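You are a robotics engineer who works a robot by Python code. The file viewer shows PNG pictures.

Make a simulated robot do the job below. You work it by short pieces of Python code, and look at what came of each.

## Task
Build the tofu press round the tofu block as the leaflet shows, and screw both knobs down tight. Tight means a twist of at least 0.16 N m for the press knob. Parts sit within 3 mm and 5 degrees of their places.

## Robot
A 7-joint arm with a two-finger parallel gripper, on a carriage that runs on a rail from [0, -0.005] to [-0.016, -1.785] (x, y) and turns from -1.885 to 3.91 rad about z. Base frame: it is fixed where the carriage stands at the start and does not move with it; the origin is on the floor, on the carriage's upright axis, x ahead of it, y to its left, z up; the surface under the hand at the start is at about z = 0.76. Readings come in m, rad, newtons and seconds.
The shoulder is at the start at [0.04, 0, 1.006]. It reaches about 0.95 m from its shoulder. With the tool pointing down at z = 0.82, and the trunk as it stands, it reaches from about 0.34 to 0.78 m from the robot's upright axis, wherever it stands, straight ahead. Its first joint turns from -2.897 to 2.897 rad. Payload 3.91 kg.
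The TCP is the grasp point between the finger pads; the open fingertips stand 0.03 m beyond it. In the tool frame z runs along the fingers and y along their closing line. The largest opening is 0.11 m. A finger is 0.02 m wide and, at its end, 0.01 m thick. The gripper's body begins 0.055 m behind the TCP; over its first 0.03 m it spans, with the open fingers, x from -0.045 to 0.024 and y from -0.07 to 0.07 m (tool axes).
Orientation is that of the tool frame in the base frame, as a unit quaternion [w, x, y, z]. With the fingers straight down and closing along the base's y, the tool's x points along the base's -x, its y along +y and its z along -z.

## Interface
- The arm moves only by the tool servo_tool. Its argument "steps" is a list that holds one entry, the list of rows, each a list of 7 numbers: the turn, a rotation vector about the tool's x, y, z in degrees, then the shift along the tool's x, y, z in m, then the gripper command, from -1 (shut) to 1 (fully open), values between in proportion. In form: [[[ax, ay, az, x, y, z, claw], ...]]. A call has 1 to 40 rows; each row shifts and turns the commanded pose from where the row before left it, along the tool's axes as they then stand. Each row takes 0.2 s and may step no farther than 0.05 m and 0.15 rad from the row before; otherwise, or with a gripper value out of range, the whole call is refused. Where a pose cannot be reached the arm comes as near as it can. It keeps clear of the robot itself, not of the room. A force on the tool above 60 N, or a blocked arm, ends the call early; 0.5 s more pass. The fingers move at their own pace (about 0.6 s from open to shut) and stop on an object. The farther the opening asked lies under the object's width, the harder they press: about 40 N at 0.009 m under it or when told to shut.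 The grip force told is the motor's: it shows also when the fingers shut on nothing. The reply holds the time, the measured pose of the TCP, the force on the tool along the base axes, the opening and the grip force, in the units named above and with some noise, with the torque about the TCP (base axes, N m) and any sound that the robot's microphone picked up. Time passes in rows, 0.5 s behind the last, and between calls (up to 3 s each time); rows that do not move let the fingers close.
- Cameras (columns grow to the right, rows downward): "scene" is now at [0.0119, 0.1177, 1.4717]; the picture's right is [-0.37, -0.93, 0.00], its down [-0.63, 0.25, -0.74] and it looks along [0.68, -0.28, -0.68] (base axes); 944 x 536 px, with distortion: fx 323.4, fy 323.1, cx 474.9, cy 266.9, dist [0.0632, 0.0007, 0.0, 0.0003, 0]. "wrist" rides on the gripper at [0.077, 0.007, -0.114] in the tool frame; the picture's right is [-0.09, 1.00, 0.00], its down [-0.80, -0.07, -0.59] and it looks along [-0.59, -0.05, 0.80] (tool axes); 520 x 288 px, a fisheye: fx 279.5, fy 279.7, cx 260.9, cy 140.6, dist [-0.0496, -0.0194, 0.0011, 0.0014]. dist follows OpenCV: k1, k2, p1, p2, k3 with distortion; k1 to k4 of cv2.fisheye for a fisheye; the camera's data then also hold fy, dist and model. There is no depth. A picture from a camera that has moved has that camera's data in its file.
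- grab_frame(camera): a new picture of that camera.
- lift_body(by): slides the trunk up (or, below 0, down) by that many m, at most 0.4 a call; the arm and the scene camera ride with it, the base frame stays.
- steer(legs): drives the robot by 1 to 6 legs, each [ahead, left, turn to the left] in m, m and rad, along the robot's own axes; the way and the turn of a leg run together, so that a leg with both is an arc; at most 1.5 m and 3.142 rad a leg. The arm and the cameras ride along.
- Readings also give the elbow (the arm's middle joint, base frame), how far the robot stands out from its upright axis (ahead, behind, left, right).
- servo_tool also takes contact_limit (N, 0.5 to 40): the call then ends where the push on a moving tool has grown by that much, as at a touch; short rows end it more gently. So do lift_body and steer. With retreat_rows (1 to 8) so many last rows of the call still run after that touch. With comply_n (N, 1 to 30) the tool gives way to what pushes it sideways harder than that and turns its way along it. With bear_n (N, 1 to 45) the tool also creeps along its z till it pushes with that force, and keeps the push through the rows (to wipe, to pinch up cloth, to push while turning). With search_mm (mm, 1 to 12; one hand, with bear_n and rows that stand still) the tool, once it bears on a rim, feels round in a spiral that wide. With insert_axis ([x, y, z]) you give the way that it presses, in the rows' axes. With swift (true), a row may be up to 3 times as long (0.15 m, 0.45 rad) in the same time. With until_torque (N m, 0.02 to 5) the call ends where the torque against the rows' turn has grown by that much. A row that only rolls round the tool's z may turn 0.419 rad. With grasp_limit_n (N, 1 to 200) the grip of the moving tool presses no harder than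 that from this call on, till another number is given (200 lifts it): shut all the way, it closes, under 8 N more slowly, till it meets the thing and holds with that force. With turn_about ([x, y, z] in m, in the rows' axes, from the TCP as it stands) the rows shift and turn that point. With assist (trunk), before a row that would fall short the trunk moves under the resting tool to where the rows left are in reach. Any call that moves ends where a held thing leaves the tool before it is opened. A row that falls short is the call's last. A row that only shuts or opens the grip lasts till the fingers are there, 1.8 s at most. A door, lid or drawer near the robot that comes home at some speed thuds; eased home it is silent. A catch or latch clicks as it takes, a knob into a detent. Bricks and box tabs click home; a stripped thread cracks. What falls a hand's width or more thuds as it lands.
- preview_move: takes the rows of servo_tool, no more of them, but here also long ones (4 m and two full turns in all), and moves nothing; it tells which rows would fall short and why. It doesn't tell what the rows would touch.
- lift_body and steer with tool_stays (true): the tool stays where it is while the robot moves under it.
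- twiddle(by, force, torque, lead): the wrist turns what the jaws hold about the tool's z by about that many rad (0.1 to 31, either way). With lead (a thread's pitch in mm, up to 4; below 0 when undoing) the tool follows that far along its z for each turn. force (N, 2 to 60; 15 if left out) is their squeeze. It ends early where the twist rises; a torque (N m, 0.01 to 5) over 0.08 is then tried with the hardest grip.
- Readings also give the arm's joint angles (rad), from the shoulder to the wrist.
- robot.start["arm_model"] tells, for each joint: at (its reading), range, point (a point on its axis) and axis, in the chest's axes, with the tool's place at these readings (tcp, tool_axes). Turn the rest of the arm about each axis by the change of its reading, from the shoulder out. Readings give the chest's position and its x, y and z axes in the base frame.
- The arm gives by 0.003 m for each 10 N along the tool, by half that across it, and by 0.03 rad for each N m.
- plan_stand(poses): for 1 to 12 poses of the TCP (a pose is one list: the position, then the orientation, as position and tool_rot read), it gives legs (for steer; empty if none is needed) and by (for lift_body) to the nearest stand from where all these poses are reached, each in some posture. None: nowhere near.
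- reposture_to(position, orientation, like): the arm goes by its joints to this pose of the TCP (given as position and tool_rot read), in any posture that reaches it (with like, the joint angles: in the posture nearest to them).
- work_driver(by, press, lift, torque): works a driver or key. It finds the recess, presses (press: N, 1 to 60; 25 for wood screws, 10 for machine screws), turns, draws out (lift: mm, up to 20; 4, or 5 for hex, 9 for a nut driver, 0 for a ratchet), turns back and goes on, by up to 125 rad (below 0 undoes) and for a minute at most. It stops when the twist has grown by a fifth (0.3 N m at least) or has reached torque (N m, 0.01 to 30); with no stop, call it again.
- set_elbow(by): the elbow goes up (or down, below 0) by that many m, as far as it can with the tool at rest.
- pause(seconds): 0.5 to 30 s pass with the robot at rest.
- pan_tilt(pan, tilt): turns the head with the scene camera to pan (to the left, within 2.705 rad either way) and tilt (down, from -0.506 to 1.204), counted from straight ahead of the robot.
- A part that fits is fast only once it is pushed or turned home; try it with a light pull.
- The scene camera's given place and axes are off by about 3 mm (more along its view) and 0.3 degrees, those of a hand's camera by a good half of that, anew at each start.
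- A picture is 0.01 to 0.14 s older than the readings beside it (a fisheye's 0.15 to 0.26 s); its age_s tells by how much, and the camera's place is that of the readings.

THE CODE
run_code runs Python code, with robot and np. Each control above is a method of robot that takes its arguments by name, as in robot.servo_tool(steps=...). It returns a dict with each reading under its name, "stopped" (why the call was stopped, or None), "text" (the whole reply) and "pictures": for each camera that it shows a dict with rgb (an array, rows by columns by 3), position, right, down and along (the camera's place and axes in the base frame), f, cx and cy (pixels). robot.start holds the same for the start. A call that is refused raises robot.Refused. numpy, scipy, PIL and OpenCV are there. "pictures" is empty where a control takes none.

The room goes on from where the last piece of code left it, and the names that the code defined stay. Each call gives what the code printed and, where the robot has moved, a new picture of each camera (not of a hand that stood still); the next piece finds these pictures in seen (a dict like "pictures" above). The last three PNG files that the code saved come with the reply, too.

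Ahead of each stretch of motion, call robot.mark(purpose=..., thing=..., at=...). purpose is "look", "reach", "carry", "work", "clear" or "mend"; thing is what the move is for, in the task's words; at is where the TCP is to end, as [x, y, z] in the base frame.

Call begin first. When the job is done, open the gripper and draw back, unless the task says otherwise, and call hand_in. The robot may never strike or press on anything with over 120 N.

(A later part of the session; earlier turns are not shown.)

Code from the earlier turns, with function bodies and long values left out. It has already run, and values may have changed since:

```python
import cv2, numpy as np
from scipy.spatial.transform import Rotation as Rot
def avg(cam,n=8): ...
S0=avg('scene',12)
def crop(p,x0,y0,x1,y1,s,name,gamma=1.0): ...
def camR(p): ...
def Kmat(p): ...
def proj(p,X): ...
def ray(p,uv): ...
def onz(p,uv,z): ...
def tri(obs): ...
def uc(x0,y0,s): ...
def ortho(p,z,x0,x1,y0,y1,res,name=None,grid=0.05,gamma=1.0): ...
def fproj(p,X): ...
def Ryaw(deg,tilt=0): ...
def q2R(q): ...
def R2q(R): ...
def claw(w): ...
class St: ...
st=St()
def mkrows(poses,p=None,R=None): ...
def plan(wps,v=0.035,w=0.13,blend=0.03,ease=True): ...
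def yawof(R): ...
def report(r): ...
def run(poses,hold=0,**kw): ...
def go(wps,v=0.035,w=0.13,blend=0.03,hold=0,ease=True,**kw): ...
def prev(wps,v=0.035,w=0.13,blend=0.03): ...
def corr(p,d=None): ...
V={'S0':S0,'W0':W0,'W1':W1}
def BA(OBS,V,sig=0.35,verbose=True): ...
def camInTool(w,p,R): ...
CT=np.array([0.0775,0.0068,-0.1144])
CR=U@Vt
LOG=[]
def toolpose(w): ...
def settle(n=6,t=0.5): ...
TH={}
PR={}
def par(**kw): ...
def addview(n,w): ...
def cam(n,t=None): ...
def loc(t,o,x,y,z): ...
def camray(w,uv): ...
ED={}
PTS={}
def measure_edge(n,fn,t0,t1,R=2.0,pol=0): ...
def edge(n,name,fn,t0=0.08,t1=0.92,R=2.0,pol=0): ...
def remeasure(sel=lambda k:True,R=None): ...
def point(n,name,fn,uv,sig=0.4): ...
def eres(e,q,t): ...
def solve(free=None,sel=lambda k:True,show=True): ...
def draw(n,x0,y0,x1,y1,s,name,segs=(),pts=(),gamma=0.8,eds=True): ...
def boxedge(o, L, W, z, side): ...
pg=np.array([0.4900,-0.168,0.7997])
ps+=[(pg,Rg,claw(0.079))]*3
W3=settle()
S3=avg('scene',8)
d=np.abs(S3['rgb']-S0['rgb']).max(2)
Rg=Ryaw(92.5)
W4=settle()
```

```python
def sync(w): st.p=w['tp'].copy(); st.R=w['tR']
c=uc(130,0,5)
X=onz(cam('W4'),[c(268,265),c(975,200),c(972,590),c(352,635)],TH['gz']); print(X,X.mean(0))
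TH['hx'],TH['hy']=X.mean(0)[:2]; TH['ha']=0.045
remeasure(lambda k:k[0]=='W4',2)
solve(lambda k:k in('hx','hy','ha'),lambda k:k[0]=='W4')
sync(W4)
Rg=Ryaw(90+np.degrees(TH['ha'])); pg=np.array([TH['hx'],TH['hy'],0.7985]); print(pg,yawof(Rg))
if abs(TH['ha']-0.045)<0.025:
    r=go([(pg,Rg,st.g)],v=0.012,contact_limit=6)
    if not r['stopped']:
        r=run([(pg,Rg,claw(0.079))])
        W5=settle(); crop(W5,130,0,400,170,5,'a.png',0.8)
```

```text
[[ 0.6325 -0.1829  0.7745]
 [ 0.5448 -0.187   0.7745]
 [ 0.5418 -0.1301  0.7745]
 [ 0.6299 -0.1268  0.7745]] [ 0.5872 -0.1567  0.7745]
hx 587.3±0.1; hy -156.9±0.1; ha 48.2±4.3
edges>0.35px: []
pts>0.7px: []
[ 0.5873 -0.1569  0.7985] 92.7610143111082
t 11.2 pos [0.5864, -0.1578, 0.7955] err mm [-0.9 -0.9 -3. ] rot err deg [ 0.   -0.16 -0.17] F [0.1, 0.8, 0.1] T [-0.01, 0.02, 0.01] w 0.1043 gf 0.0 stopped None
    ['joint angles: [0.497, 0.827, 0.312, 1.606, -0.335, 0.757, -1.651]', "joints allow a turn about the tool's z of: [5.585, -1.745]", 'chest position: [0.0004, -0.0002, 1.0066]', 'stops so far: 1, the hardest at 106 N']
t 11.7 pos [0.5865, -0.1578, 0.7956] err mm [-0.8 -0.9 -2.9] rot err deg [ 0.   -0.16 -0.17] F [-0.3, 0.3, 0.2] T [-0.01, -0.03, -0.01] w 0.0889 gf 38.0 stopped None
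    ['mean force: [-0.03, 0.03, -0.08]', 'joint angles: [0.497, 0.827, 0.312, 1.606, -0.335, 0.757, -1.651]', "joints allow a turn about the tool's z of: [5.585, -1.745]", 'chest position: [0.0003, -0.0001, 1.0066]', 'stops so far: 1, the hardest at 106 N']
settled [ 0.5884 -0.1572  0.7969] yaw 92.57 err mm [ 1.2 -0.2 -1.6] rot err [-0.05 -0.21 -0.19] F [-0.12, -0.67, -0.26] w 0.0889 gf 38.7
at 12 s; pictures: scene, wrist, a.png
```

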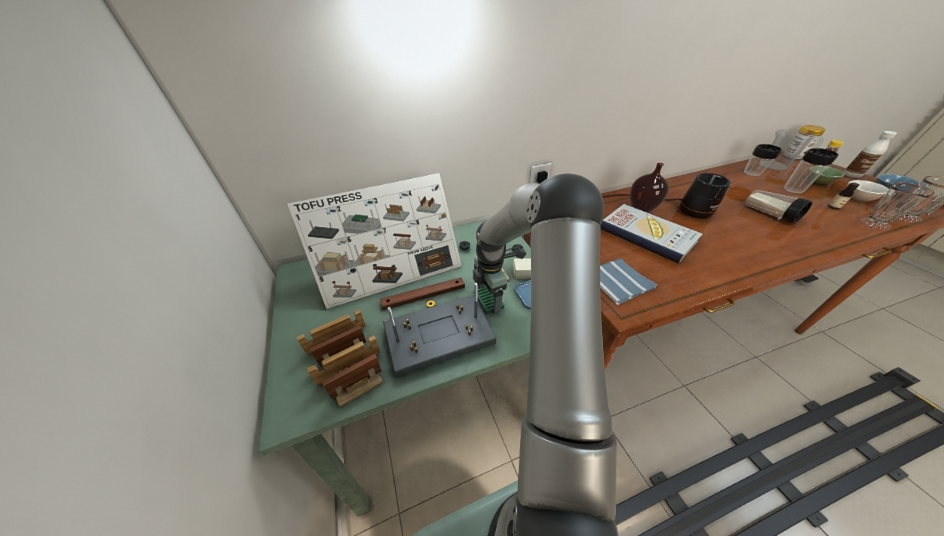

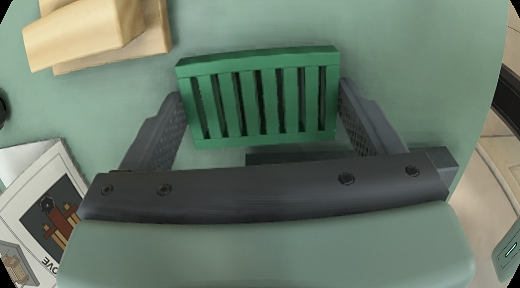

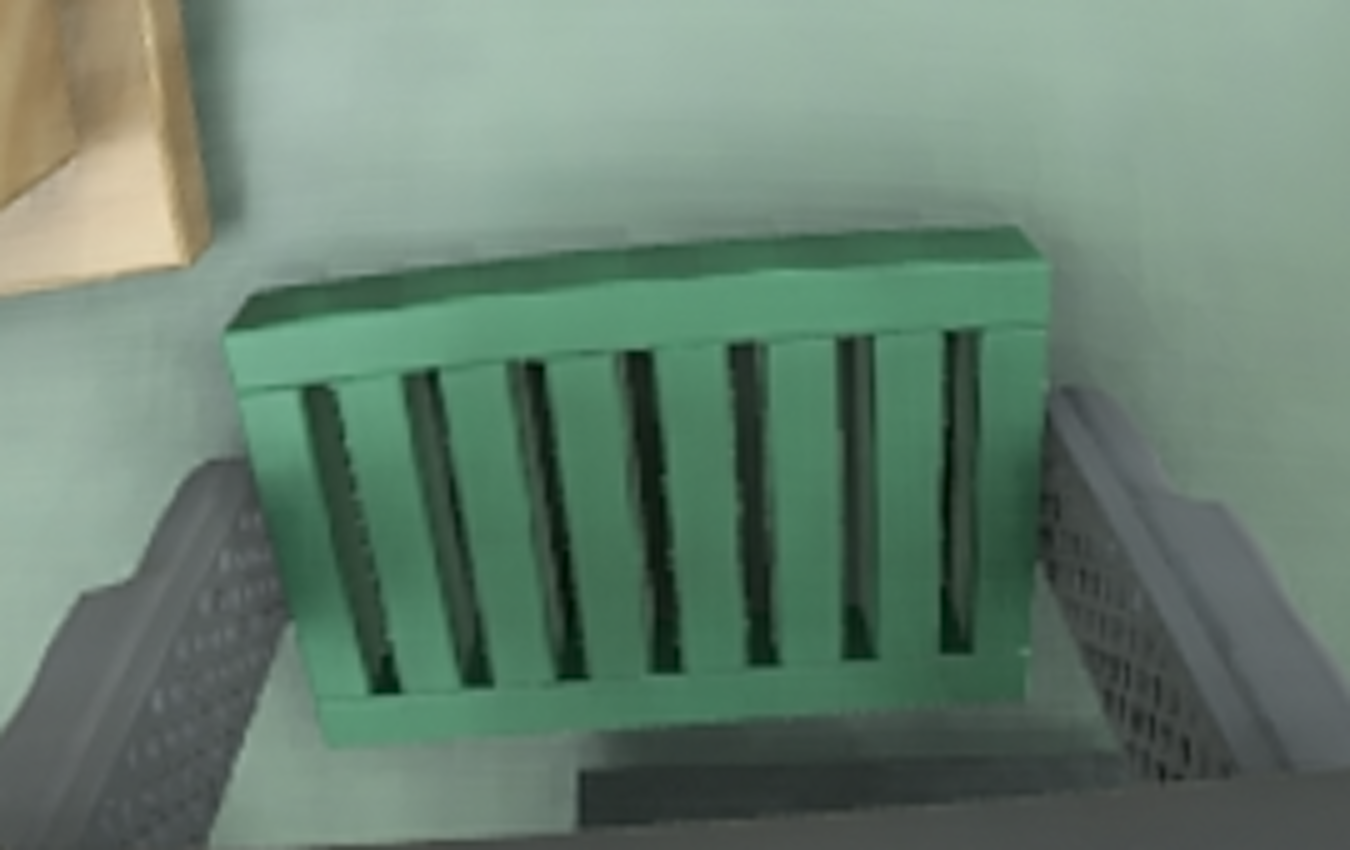

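```python
for l in LOG: print(l[0]*1e3,np.degrees(l[1]))
AM=robot.start['arm_model']
def FK(r):
    q=np.array(r['joint angles'])-AM['at']; p=np.array(AM['tcp']); R=Rot.from_matrix(np.array(AM['tool_axes']).T)
    for i in range(6,-1,-1):
        ax=np.array(AM['axis'][i]); ax/=np.linalg.norm(ax); Q=Rot.from_rotvec(ax*q[i]); o=np.array(AM['point'][i]); p=o+Q.apply(p-o); R=Q*R
    return p+r['chest position'],R
print(st.last['text'])
for i in range(3):
    r=robot.pause(seconds=0.5); w=robot.grab_frame(camera='wrist')['pictures']['wrist']; p,R=toolpose(w)
    print(r['position'],np.round((q2R(r['tool_rot'])*st.R.inv()).as_rotvec(degrees=True),2),'cam',p,np.round((R*st.R.inv()).as_rotvec(degrees=True),2),'FK',FK(r)[0],r['joint angles'], robot.grab_frame(camera='scene')['pictures']['scene']['position'])
```

```text
[-1.1354 -0.4192  0.202 ] [-0.0784 -0.0059 -0.0354]
[ 0.6067  0.5528 -0.3019] [ 0.1093 -0.0107  0.1152]
[0.2343 1.5045 0.9765] [-0.0666 -0.0225  0.0528]
[0.544  1.9598 1.3421] [-0.0408 -0.0529 -0.0234]
clock: 12.2
position: [0.5865, -0.1578, 0.7956]
tool_rot: [-0.001, 0.723, -0.691, 0.001]
contact_force: [-0.4, 0.5, -0.2]
mean force: [-0.12, -0.67, -0.26]
ft_torque: [0.0, 0.01, 0.04]
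gripper_width: 0.0889
grasp_force: 38.7
joint angles: [0.497, 0.827, 0.312, 1.606, -0.335, 0.757, -1.651]
elbow: [0.3124, -0.136, 1.237]
trunk travel left (down, up): [-0.451, 0.139]
robot x, y, heading: [-0.003, -0.002, 0.002]
stands out: [0.647, 0.209, 0.242, 1.995]
chest position: [0.0003, -0.0001, 1.0066]
chest axes: [[1.0, 0.0, 0.0], [0.0, 1.0, 0.0], [0.0, 0.0, 1.0]]
head pan, tilt: [-0.384, 0.742]
stops so far: 1, the hardest at 106 N
[0.5865, -0.1578, 0.7956] [ 0.   -0.16 -0.17] cam [ 0.5884 -0.1572  0.7969] [-0.05 -0.21 -0.2 ] FK [ 0.5875 -0.1575  0.7965] [0.497, 0.827, 0.312, 1.606, -0.335, 0.757, -1.651] [0.0119 0.1177 1.4717]
[0.5865, -0.1578, 0.7956] [ 0.   -0.16 -0.17] cam [ 0.5884 -0.1572  0.7969] [-0.05 -0.21 -0.2 ] FK [ 0.5875 -0.1575  0.7965] [0.497, 0.827, 0.312, 1.606, -0.335, 0.757, -1.651] [0.0119 0.1177 1.4717]
[0.5865, -0.1578, 0.7956] [ 0.   -0.16 -0.17] cam [ 0.5884 -0.1572  0.797 ] [-0.04 -0.21 -0.2 ] FK [ 0.5875 -0.1575  0.7965] [0.497, 0.827, 0.312, 1.606, -0.335, 0.757, -1.651] [0.0119 0.1177 1.4717]
at 14 s; pictures: scene, wrist
```

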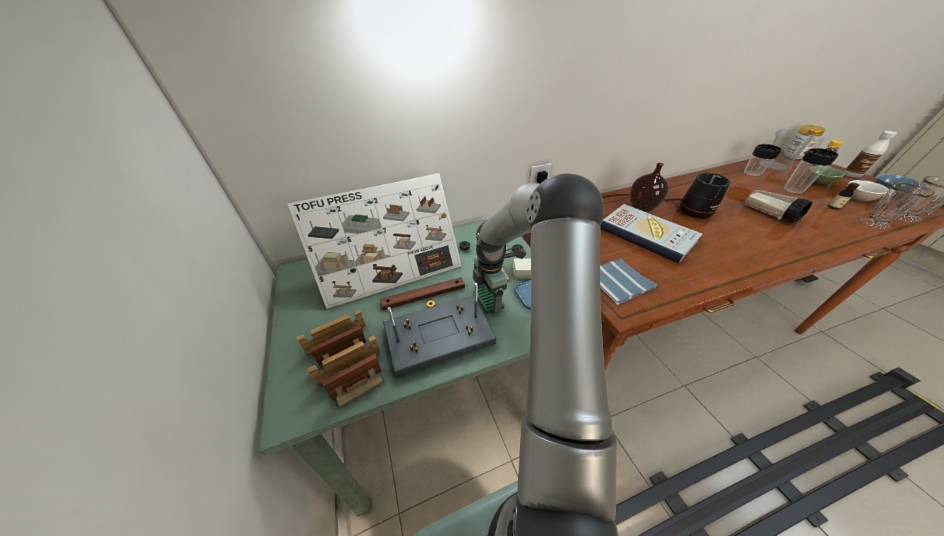

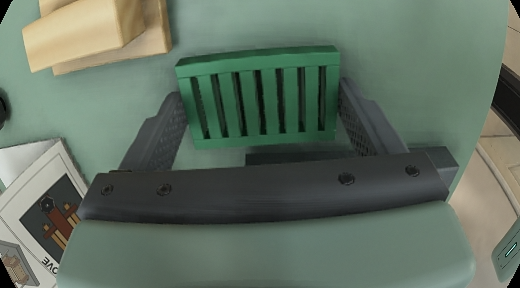

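```python
robot.mark(purpose='carry',thing='drain grate',at=[0.520,0.014,0.822])
st.p=np.array([0.5868,-0.1578,0.7966]); st.R=Ryaw(92.6)
g=st.g
wp=[([0.587,-0.158,0.93],Ryaw(92),g),([0.572,-0.12,0.98],Ryaw(70),g),([0.525,0.0,0.98],Ryaw(8),g),([0.520,0.014,0.95],Ryaw(0),g),([0.520,0.014,0.925],Ryaw(0),g)]
r=go(wp,v=0.035,w=0.13)
W6=settle(); addview('W6',W6); S6=avg('scene',4)
crop(W6,110,0,410,150,5,'a.png',0.8)
```

```text
t 18.0 pos [0.5179, 0.0151, 0.9229] err mm [-2.1  1.1 -2.1] rot err deg [-0.23 -0.11  0.34] F [0.1, 0.6, 0.9] T [-0.02, 0.01, -0.03] w 0.0889 gf 38.3 stopped None
    ['joint angles: [0.066, 0.408, 0.124, 1.895, -0.072, 0.838, 0.087]', "joints allow a turn about the tool's z of: [3.84, -3.84]", 'chest position: [0.0002, -0.0001, 1.0066]', 'stops so far: 1, the hardest at 106 N']
settled [0.5203 0.0153 0.924 ] yaw 0.21 err mm [ 0.3  1.3 -1. ] rot err [-0.28 -0.25  0.21] F [0.22, -0.14, -0.54] w 0.0889 gf 38.1
at 18 s; pictures: scene, wrist, a.png
```

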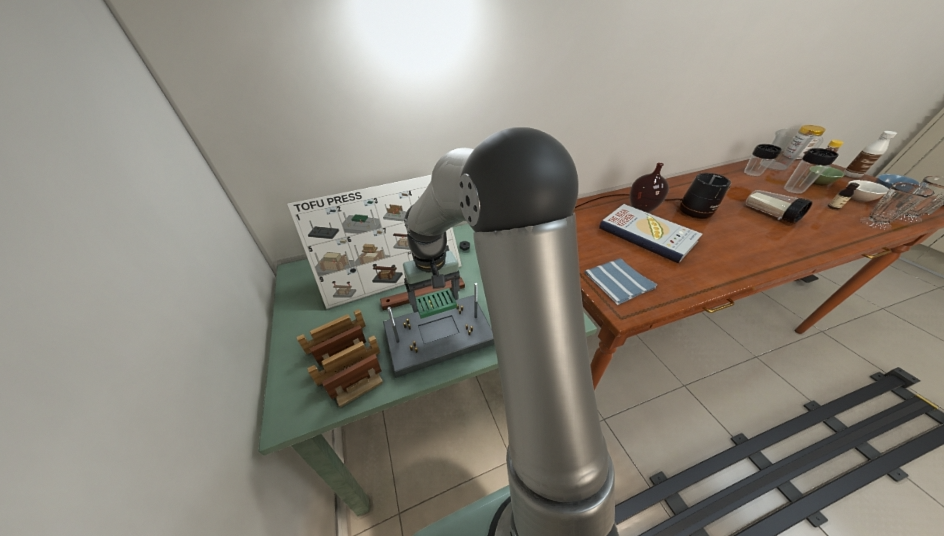

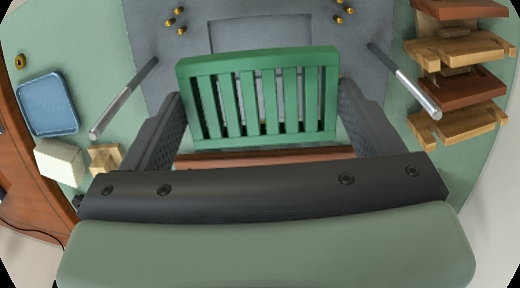

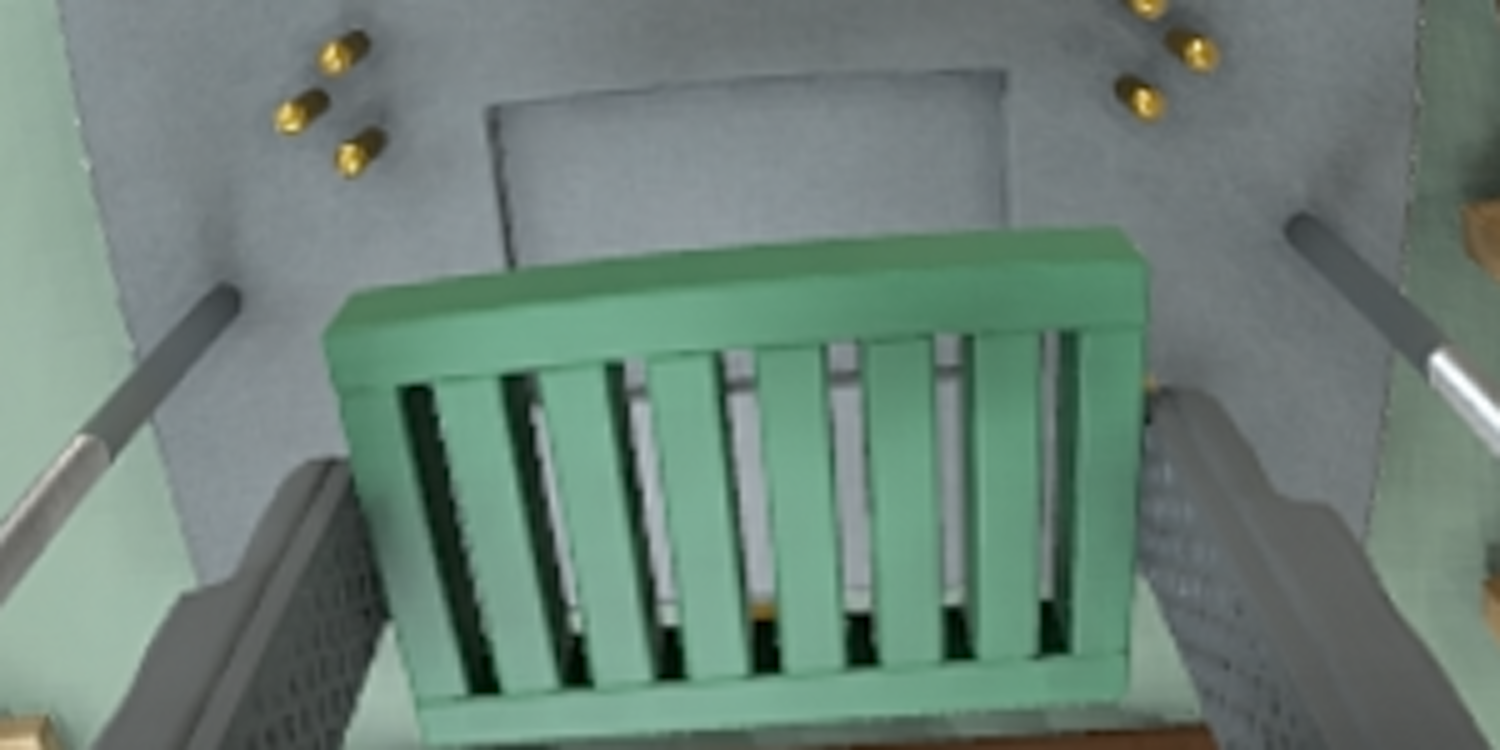

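```python
def addview(n,w):
    V[n]=w
    if w['model']=='fisheye':
        for i in range(6): par(**{'%s_%d'%(n,i):(0.,0.0007 if i<3 else 0.001)})
for k in list(PR):
    if '_' in k: PR[k]=(0.,0.0007 if int(k[-1])<3 else 0.001)
_tc={}
def tool(n,t=None):
    t=TH if t is None else t; w=V[n]; d=tuple(t['%s_%d'%(n,i)] for i in range(6))
    if n in _tc and _tc[n][0]==d: return _tc[n][1]
    if '_R' not in w: cam(n)
    R=w['_R']; pos=np.array(w['position'])+R.T@np.array(d[:3]); R2=cv2.Rodrigues(np.array(d[3:]))[0]@R
    M=R2.T@CR; _tc[n]=(d,(pos-M@CT,M)); return _tc[n][1]
def T2W(n,t,x): p,M=tool(n,t); return p+M@np.array(x)
for k,(i,j) in enumerate([(1,-1),(-1,-1),(1,1),(-1,1)]):
    PTS[('W1','fing%d'%k)]['fn']=lambda t,i=i,j=j:T2W('W1',t,[i*t['fw'],j*0.055,t['fz']])
    if i<0: PTS[('W1','fing%d'%k)]['sig']=1.0
def cylsil(n,cfn,rkey,z0,z1,side):
    o=np.array(V[n]['position'])
    def fn(t):
        C=cfn(t); d=C[:2]-o[:2]; D=np.linalg.norm(d); d=d/D; r_=t[rkey]; nn=np.array([-d[1],d[0]])*side; p=C[:2]+r_*(nn*np.sqrt(1-(r_/D)**2)-d*r_/D)
        return np.r_[p,z0],np.r_[p,z1]
    return fn
par(postr=(0.004,0.001),postr2=(0.004,0.001))
postC=lambda s:(lambda t:loc(t,'b',0,s*t['postD'],t['postz']))
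def pinfn(i,s,kind): return lambda t:loc(t,'b',i*(t['pinx']+{'e':0,'o':1,'i':-1}[kind]*t['pinw']),s*(t['pine'] if kind=='e' else t['piny']),t['pinz'])
c=uc(110,0,5)
for k,(i,s,kind,uv) in enumerate([(-1,-1,'o',c(335,58)),(-1,-1,'e',c(291,118)),(-1,-1,'i',c(350,160)),(-1,1,'e',c(1202,54)),(-1,1,'i',c(1149,105))]): point('W6','pin%d'%k,pinfn(i,s,kind),uv)
point('W6','pNR',lambda t:loc(t,'b',-t['pL']/2,-t['pW']/2,t['bz']),c(486,106),0.5)
point('W6','pNL',lambda t:loc(t,'b',-t['pL']/2,t['pW']/2,t['bz']),c(1007,70),0.5)
point('W6','pRb',lambda t:loc(t,'b',0,-t['postD'],t['bz']),c(224,301),0.6);point('W6','pLb',lambda t:loc(t,'b',0,t['postD'],t['bz']),c(1302,229),0.6)
for k in [k for k in ED if k[0]=='W4']: ED.pop(k)
solve(show=False)
for s in (-1,1):
    for sd in (-1,1):
        edge('W6','post%d%d'%(s,sd),cylsil('W6',postC(s),'postr2',0.86,0.912,sd),0,1,R=2.5)
        edge('W6','postb%d%d'%(s,sd),cylsil('W6',postC(s),'postr',0.797,0.845,sd),0,1,R=2)
for sd in (-1,1):
    edge('W1','post%d'%sd,cylsil('W1',postC(-1),'postr2',0.865,0.908,sd),0,1,R=2)
    edge('W1','postb%d'%sd,cylsil('W1',postC(-1),'postr',0.797,0.845,sd),0,1,R=2)
edge('W6','baseL',boxedge('b','bL','bW','bz','L'),0.28,0.9);edge('W6','baseR',boxedge('b','bL','bW','bz','R'),0.25,0.9)
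# grate in hand (tool frame)
par(ix=(0.,0.003),iy=(0.,0.0004),ia=(0.,0.01),iz=(0.0222,0.002),gt=(0.011,0.003)); PR['gL']=(0.0888,0.0005)
def held(n,A,B): return lambda t:(T2W(n,t,A(t)),T2W(n,t,B(t)))
def gc(i,j,b=0): return lambda t:loc(t,'i',i*t['gW']/2,j*t['gL']/2,t['iz']+b*t['gt'])
for nm,A,B in (('top+',gc(1,-1),gc(1,1)),('top-',gc(-1,-1),gc(-1,1)),('y+',gc(-1,1),gc(1,1)),('y-',gc(-1,-1),gc(1,-1)),('bot+',gc(1,-1,1),gc(1,1,1))): edge('W6','gr'+nm,held('W6',A,B),R=3)
solve(show=False); remeasure(lambda k:k[0]=='W6',1.5); solve()
draw('W6',70,0,460,160,4,'a.png',pts=[postC(1)(TH),postC(-1)(TH)])
crop(W6,390,0,520,170,8,'b.png',0.8)
print(tool('W6')[0])
```

```text
cw0 0.3±0.3; cs0 -0.5±1.9; cw1 1.3±0.4; cs1 -1.6±1.9; cw2 1.4±0.5; cs2 -5.5±1.7; cw3 1.3±1.2; cs3 -1.7±2.1; cw4 -1.0±1.3; cs4 -0.2±2.2; cw5 -2.7±1.3; cs5 3.8±2.2; tz 763.8±0.9; bx 521.3±0.5; by 15.2±0.6; ba -11.3±1.8; bL 158.3±0.5; bW 257.6±0.7; bz 790.2±0.9; pL 60.9±0.6; pW 92.7±0.7; pd 5.0±20.0; postD 104.5±0.3; postz 918.7±0.9; pinx 37.0±0.2; pinw 9.6±0.2; piny 68.7±0.3; pine 78.2±0.3; pinz 805.4±0.9; gx 489.8±0.5; gy -168.1±0.5; ga 56.2±3.8; gL 88.6±0.3; gW 57.2±0.2; gz 774.6±0.9; wax 473.4±1.0; way -334.4±0.8; waz 769.2±2.5; wbx 631.7±1.1; wby 5.2±1.2; wbz 768.9±1.8; klx 838.5±3.5; kly -176.9±1.0; klz 783.8±3.1; krx 757.0±2.8; kry -339.5±1.1; krz 779.9±3.2; hlx 680.3±1.7; hly 116.9±1.4; hlz 778.7±2.0; hrx 679.1±1.5; hry -91.0±1.0; hrz 777.3±2.1; fw 9.8±0.3; fz 30.0±0.4; hx 584.5±20.0; hy -159.0±20.0; ha 42.0±100.0; postr 3.9±0.1; postr2 3.6±0.1; ix -0.5±0.4; iy -0.2±0.2; ia 1.3±3.3; iz 23.6±0.7; gt 13.1±0.5
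edges>0.35px: [(('S0', 'baseN'), 0.48), (('S0', 'baseL'), 0.67), (('S0', 'baseR'), -0.45), (('W1', 'baseN'), 0.43), (('W2', 'baseR'), 0.42), (('W2', 'basebR'), -0.45), (('W2', 'gR'), -0.48), (('S0', 'gbN'), -0.35), (('W2', 'gbR'), 0.35), (('W6', 'post-1-1'), -0.45), (('W6', 'post11'), -0.56), (('W1', 'postb-1'), -0.4), (('W1', 'post1'), 0.77)]
pts>0.7px: [(('W0', 'postRb'), [-1.1, -0.5]), (('W0', 'postLb'), [-1.4, -0.5]), (('W0', 'pocket FL'), [-1.0, 0.3]), (('W0', 'pocket FR'), [-1.3, 0.3]), (('W1', 'fing1'), [1.1, 1.3]), (('W1', 'fing3'), [-1.1, 0.0])]
[0.5198 0.0148 0.9235]
at 18 s; pictures: a.png, b.png
```

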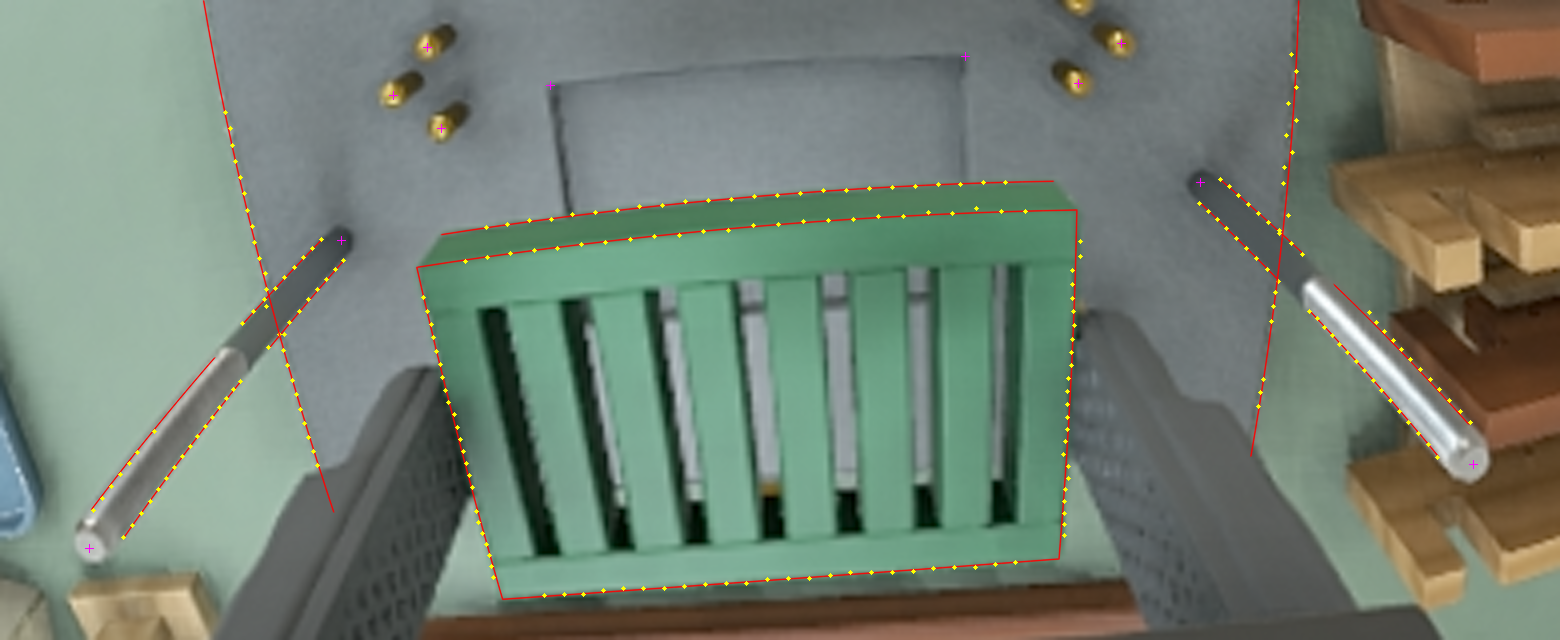

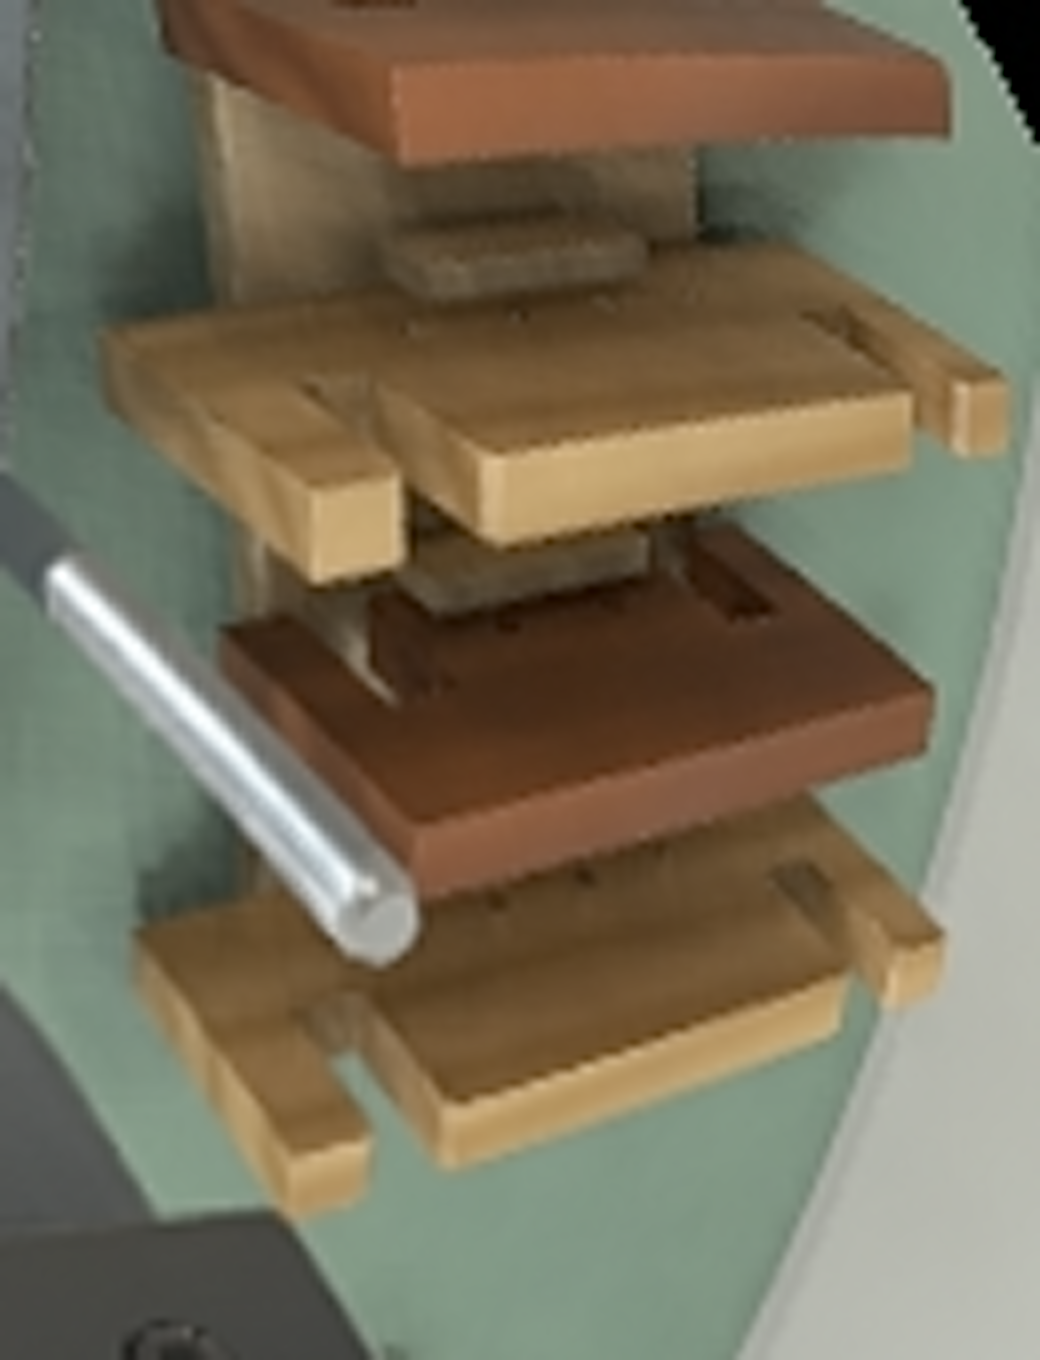

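```python
def syncv(n):
    p,M=tool(n); st.p=p.copy(); st.R=Rot.from_matrix(M)
def locview(n,show=True):
    solve(lambda k:k.startswith(n+'_'),lambda k:k[0]==n,show); p,M=tool(n); print(n,'tool',p,'yaw %.2f'%yawof(Rot.from_matrix(M)),'z axis',M[:,2],'corr mm',(p-V[n]['tp'])*1e3)
syncv('W6')
Rb=Ryaw(np.degrees(TH['ba']))
r=go([([0.5208,0.0154,0.836],Rb,st.g)],v=0.028)
W7=settle(); addview('W7',W7)
pk=[loc(TH,'b',i*TH['pL']/2,j*TH['pW']/2,TH['bz']) for i,j in((1,1),(1,-1),(-1,-1),(-1,1))]
allpins=lambda:[pinfn(i,s,k)(TH) for i in(-1,1) for s in(-1,1) for k in 'eoi']
draw('W7',70,0,460,160,4,'a.png',segs=[(pk[i],pk[i-1]) for i in range(4)],pts=allpins()+[loc(TH,'b',0,s*TH['postD'],TH['bz']) for s in(-1,1)])
```

```text
t 20.0 pos [0.5193, 0.0149, 0.8357] err mm [-1.5 -0.5 -0.3] rot err deg [-0.12 -0.23 -0.04] F [-0.2, -0.2, -0.4] T [0.0, -0.01, -0.03] w 0.0889 gf 38.3 stopped None
    ['joint angles: [0.045, 0.564, 0.098, 1.943, -0.094, 0.639, 0.124]', "joints allow a turn about the tool's z of: [3.84, -4.014]", 'chest position: [0.0003, -0.0001, 1.0066]', 'stops so far: 1, the hardest at 106 N']
settled [0.5202 0.0145 0.8371] yaw -0.64 err mm [-0.6 -0.9  1.1] rot err [-0.05  0.29  0.01] F [0.13, 0.16, -0.52] w 0.0889 gf 38.2
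at 20 s; pictures: scene, wrist, a.png
```

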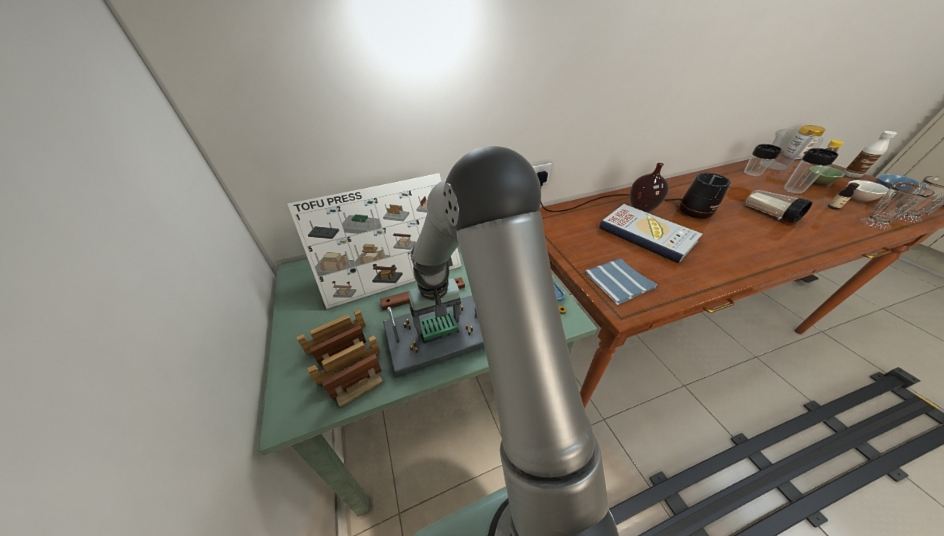

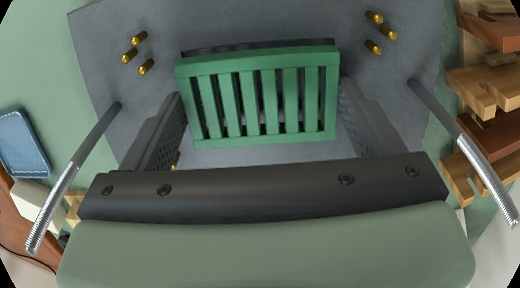

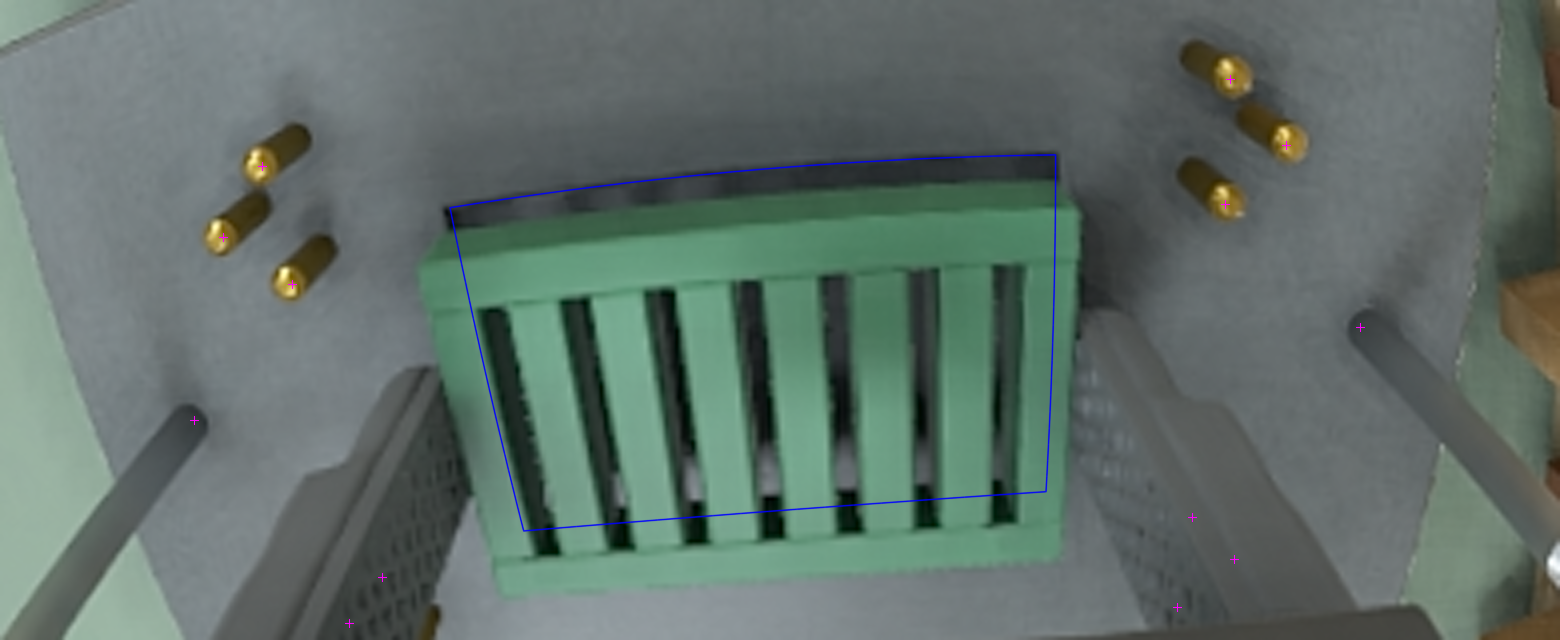

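```python
c=uc(70,0,4)
for k,(i,s,kind,uv) in enumerate([(-1,-1,'o',c(260,166)),(-1,-1,'e',c(220,238)),(-1,-1,'i',c(288,284)),(-1,1,'o',c(1233,76)),(-1,1,'e',c(1290,144)),(-1,1,'i',c(1228,202))]): point('W7','pin%d'%k,pinfn(i,s,kind),uv,0.5)
point('W7','pNR',lambda t:loc(t,'b',-t['pL']/2,-t['pW']/2,t['bz']),c(444,207),0.5)
point('W7','pNL',lambda t:loc(t,'b',-t['pL']/2,t['pW']/2,t['bz']),c(1058,153),0.5)
edge('W7','pocketN',boxedge('b','pL','pW','bz','N'))
for s in (-1,1):
    for sd in (-1,1): edge('W7','postb%d%d'%(s,sd),cylsil('W7',postC(s),'postr',0.795,0.848,sd),0,1,R=2.5)
point('W7','pRb',lambda t:loc(t,'b',0,-t['postD'],t['bz']),c(190,421),0.6);point('W7','pLb',lambda t:loc(t,'b',0,t['postD'],t['bz']),c(1366,326),0.6)
for k in [k for k in ED if k[0]=='W6' and k[1] in('post-1-1','post-11','post1-1','post11')]+[('W1','post1'),('W1','post-1')]: ED.pop(k)
c6=uc(70,0,4); point('W6','ptR',postC(-1),c6(90,548),0.5); point('W6','ptL',postC(1),c6(1470,466),0.5)
solve(); p,M=tool('W7'); print(p,M[:,2],yawof(Rot.from_matrix(M)))
gcen=T2W('W7',TH,[TH['ix'],TH['iy'],TH['iz']+TH['gt']]); dlt=np.array([TH['bx'],TH['by']])-gcen[:2]; print(gcen,dlt)
syncv('W7')
tgt=np.r_[st.p[:2]+dlt,0.818]; Rb=Ryaw(np.degrees(TH['ba']))
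ps=plan([(np.r_[tgt[:2],0.830],Rb,st.g)],v=0.006,ease=False)+[(np.r_[tgt[:2],z],Rb,st.g) for z in np.arange(0.828,0.8175,-0.002)]
r=run(ps,contact_limit=5)
W8=settle(); crop(W8,110,0,410,170,5,'a.png',0.8)
```

```text
cw0 0.3±0.3; cs0 -0.3±1.9; cw1 1.3±0.4; cs1 -1.7±1.8; cw2 1.3±0.5; cs2 -5.2±1.7; cw3 1.6±1.3; cs3 -1.7±2.1; cw4 -1.0±1.3; cs4 -0.2±2.2; cw5 -2.6±1.3; cs5 3.9±2.2; tz 764.3±0.9; bx 521.0±0.5; by 15.0±0.5; ba -11.3±1.6; bL 158.1±0.5; bW 257.6±0.6; bz 790.7±0.8; pL 61.2±0.4; pW 93.0±0.4; pd 5.0±20.0; postD 104.5±0.3; postz 919.0±0.7; pinx 36.9±0.1; pinw 9.6±0.1; piny 68.6±0.2; pine 78.2±0.3; pinz 805.9±0.8; gx 489.7±0.4; gy -168.2±0.4; ga 56.5±3.8; gL 88.5±0.3; gW 57.2±0.2; gz 774.9±0.9; wax 473.3±1.0; way -334.3±0.8; waz 769.6±2.5; wbx 631.4±1.1; wby 5.0±1.1; wbz 769.3±1.7; klx 837.9±3.5; kly -176.9±1.0; klz 784.2±3.0; krx 756.5±2.8; kry -339.3±1.0; krz 780.5±3.2; hlx 679.9±1.6; hly 116.7±1.3; hlz 779.2±2.0; hrx 678.8±1.5; hry -91.1±1.0; hrz 777.7±2.1; fw 9.8±0.3; fz 30.0±0.4; hx 584.5±20.0; hy -159.0±20.0; ha 42.0±100.0; postr 3.9±0.1; postr2 4.0±1.0; ix -0.4±0.4; iy -0.2±0.2; ia 1.1±3.3; iz 23.5±0.7; gt 13.1±0.5
edges>0.35px: [(('S0', 'baseN'), 0.47), (('S0', 'baseL'), 0.7), (('S0', 'baseR'), -0.48), (('W1', 'baseF'), 0.37), (('W1', 'baseN'), 0.58), (('W2', 'baseR'), 0.5), (('W2', 'basebR'), -0.45), (('W2', 'gR'), -0.51), (('S0', 'gbN'), -0.4), (('W2', 'gbR'), 0.37)]
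pts>0.7px: [(('W0', 'postRb'), [-1.1, -0.5]), (('W0', 'postLb'), [-1.3, -0.4]), (('W0', 'pocket FL'), [-0.9, 0.4]), (('W0', 'pocket FR'), [-1.3, 0.4]), (('S0', 'pocket NL'), [-0.7, 0.5]), (('W1', 'fing1'), [1.1, 1.3]), (('W1', 'fing3'), [-1.1, 0.1])]
[0.5206 0.0143 0.8365] [-0.0051 -0.0008 -1.    ] -0.672245751173775
[0.5208 0.0141 0.7998] [0.0002 0.0008]
t 22.5 pos [0.5194, 0.0162, 0.8234] err mm [-1.4  1.   5.4] rot err deg [-0.12 -0.23 -0.04] F [0.8, -0.4, -0.3] T [-0.04, 0.01, -0.03] w 0.0889 gf 38.2 stopped stopped in row 7: the force on the tool changed by as much as was asked; the commanded pose now lies on the row's line, as far along as the tool got
    ['joint angles: [0.042, 0.588, 0.094, 1.943, -0.096, 0.611, 0.126]', "joints allow a turn about the tool's z of: [3.84, -4.014]", 'chest position: [0.0003, -0.0001, 1.0065]', 'stops so far: 1, the hardest at 106 N', "stopped in row 7: the force on the tool changed by as much as was asked; the commanded pose now lies on the row's line, as far along as the tool got"]
settled [0.5214 0.0164 0.8242] yaw -0.55 err mm [2.  0.2 0.8] rot err [-0.11  0.08  0.14] F [-0.13, 0.1, 0.14] w 0.0889 gf 38.1
at 23 s; pictures: scene, wrist, a.png
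```

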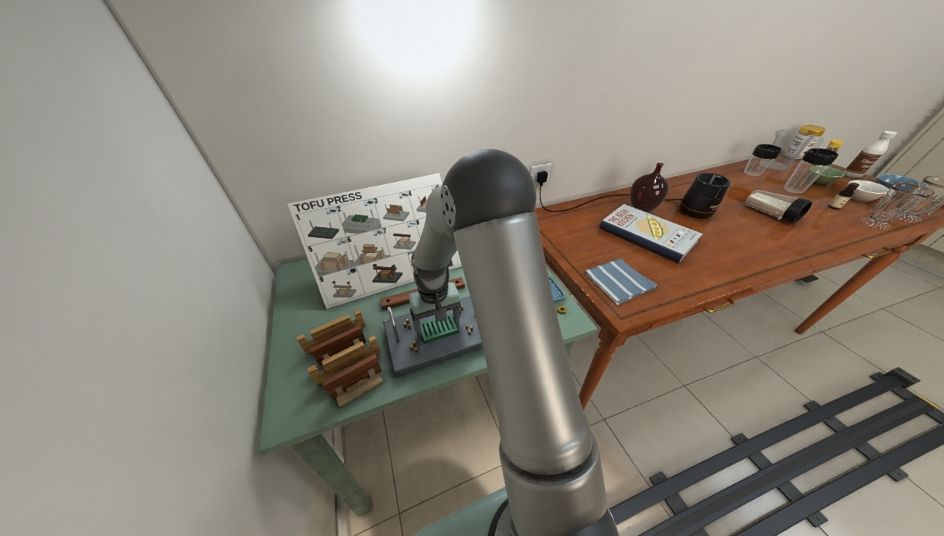

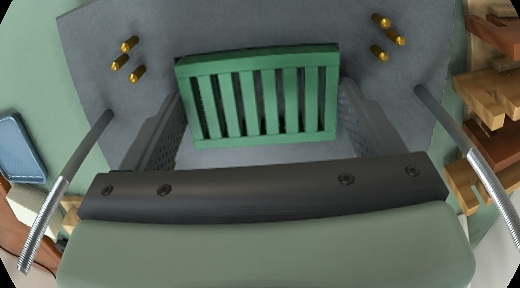

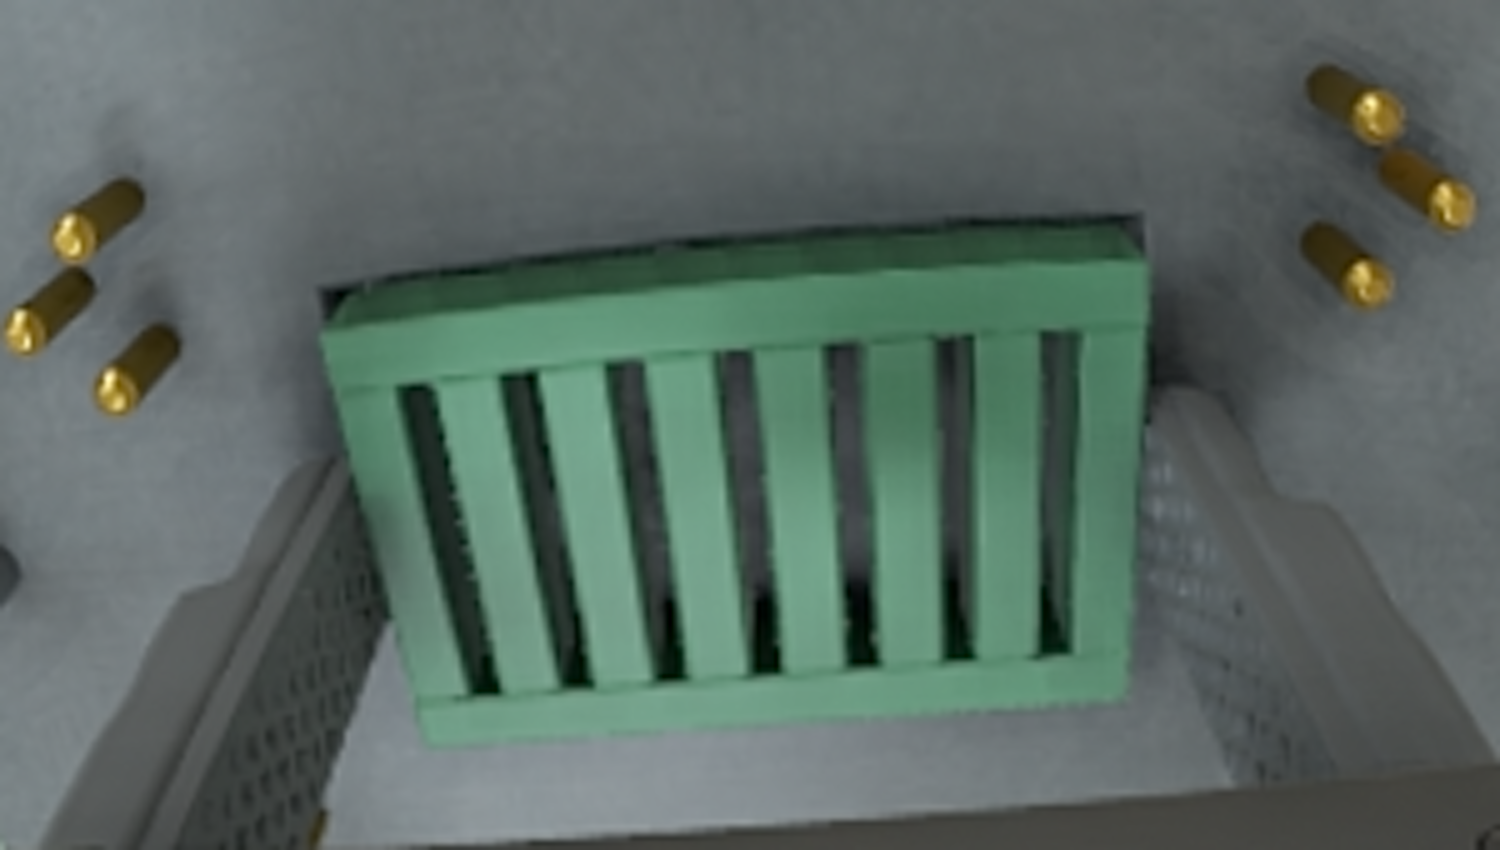

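```python
addview('W8',W8)
c=uc(110,0,5)
for k,(i,s,kind,uv) in enumerate([(-1,-1,'o',c(72,240)),(-1,-1,'e',c(24,334)),(-1,-1,'i',c(115,393)),(-1,1,'o',c(1381,119)),(-1,1,'e',c(1453,206)),(-1,1,'i',c(1371,286))]): point('W8','pin%d'%k,pinfn(i,s,kind),uv,0.5)
point('W8','pNR',lambda t:loc(t,'b',-t['pL']/2,-t['pW']/2,t['bz']),c(319,288),0.5)
point('W8','pNL',lambda t:loc(t,'b',-t['pL']/2,t['pW']/2,t['bz']),c(1143,213),0.5)
locview('W8'); print('grate centre',T2W('W8',TH,[TH['ix'],TH['iy'],TH['iz']]))
w6=uc(390,0,8); s0=uc(285,295,9)
cl={'C':{'NR':((396,70),(828,565)),'FR':((402,165),(815,535)),'NL':((948,70),(352,820)),'FL':((950,135),(335,785))},
'A':{'NR':((310,490),(820,400)),'FR':((315,585),(803,362)),'NL':((1005,378),(215,700)),'FL':((1003,452),(200,660))},
'D':{'NR':((410,828),(690,302)),'NL':((935,685),(238,512)),'FL':((928,750),(222,485))},
'B':{'NR':((285,1157),(685,160)),'FR':((297,1220),(668,130)),'NL':((943,935),(120,412)),'FL':((938,990),(105,378))}}
par(wt=(0.012,0.002),lL=0.150,eL=0.118,lz=0.828,ez=0.828,n1=0.048,n2=0.062)
for o,d in cl.items():
    X={k:tri([(cam('W6'),w6(*u)),(cam('S0'),s0(*v))]) for k,(u,v) in d.items()}
    for k in X: print(o,k,X[k])
    m=(X['NR'][0]+X['FL'][0])/2; par(**{o+'x':m[0],o+'y':m[1],o+'a':(0.19,0.1),o+'z':m[2]})
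    for k,(u,v) in d.items():
        fn=lambda t,o=o,k=k:loc(t,o,(1 if k[0]=='F' else -1)*t['wt']/2,(1 if k[1]=='L' else -1)*t['lL' if o in'AB' else 'eL']/2,t[o+'z'])
        point('W6',o+k,fn,w6(*u),0.5); point('S0',o+k,fn,s0(*v),0.6)
solve(lambda k:(k[0] in 'ABCD' or k in('wt','lL','eL')),lambda k:k[1][0] in 'ABCD')
crop(W7,420,0,520,230,5,'a.png',0.8);crop(W8,420,0,520,230,5,'b.png',0.8)
```

```text
edges>0.35px: []
pts>0.7px: []
W8 tool [0.5209 0.0154 0.8242] yaw -0.60 z axis [ 0.0024 -0.0041 -1.    ] corr mm [-0.5213 -1.05   -0.0112]
grate centre [0.5214 0.0151 0.8007]
C NR (array([0.4693, 0.172 , 0.8294]), [array([-0.7, -0.9]), array([-0.3, -0.3])])
C FR (array([0.4803, 0.1739, 0.8286]), [array([-1. , -1.3]), array([-0.5, -0.4])])
C NL (array([0.4447, 0.2834, 0.829 ]), [array([-0.8, -1.3]), array([-0.5, -0.6])])
C FL (array([0.4549, 0.2863, 0.8285]), [array([-0.4, -0.7]), array([-0.3, -0.3])])
A NR (array([0.5212, 0.1662, 0.8281]), [array([-0.7, -1.1]), array([-0.3, -0.4])])
A FR (array([0.5326, 0.168 , 0.8304]), [array([-0.3, -0.6]), array([-0.2, -0.2])])
A NL (array([0.4892, 0.3114, 0.8276]), [array([-0.2, -0.5]), array([-0.2, -0.2])])
A FL (array([0.5013, 0.3143, 0.8279]), [array([-0.1, -0.3]), array([-0.1, -0.1])])
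D NR (array([0.5663, 0.1932, 0.8282]), [array([-0.3, -0.9]), array([-0.2, -0.3])])
D NL (array([0.5405, 0.3048, 0.8298]), [array([-0.1, -0.4]), array([-0.1, -0.2])])
D FL (array([0.5518, 0.3087, 0.8287]), [array([-0.2, -0.6]), array([-0.2, -0.3])])
B NR (array([0.6192, 0.1882, 0.8268]), [array([-0.2, -1. ]), array([-0.2, -0.4])])
B FR (array([0.6273, 0.1906, 0.8316]), [array([-0.1, -0.7]), array([-0.1, -0.3])])
B NL (array([0.5858, 0.3322, 0.8284]), [array([-0.2, -0.7]), array([-0.2, -0.4])])
B FL (array([0.5963, 0.335 , 0.8302]), [array([-0.1, -0.3]), array([-0.1, -0.1])])
wt 11.6±0.3; lL 148.0±0.6; eL 114.9±0.6; Cx 462.8±0.4; Cy 229.6±0.7; Ca 224.0±5.5; Cz 829.2±0.9; Ax 511.6±0.5; Ay 240.3±0.7; Aa 222.2±4.2; Az 828.5±0.9; Dx 559.3±0.7; Dy 250.4±0.9; Da 224.8±6.9; Dz 829.6±1.0; Bx 607.8±0.9; By 261.5±0.8; Ba 222.4±5.4; Bz 829.4±1.0
edges>0.35px: []
pts>0.7px: [(('S0', 'CFR'), [-1.0, -0.7]), (('W6', 'CNL'), [-0.3, -1.3]), (('S0', 'CNL'), [-1.0, -0.3]), (('S0', 'CFL'), [-0.7, -0.7]), (('S0', 'ANR'), [-0.7, -0.7]), (('S0', 'DNR'), [-0.3, -0.7]), (('S0', 'DFL'), [0.2, -0.8]), (('W6', 'BNR'), [0.8, -0.1]), (('S0', 'BNR'), [-0.3, -0.9]), (('W6', 'BFR'), [-1.4, -0.2])]
at 23 s; pictures: a.png, b.png
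```

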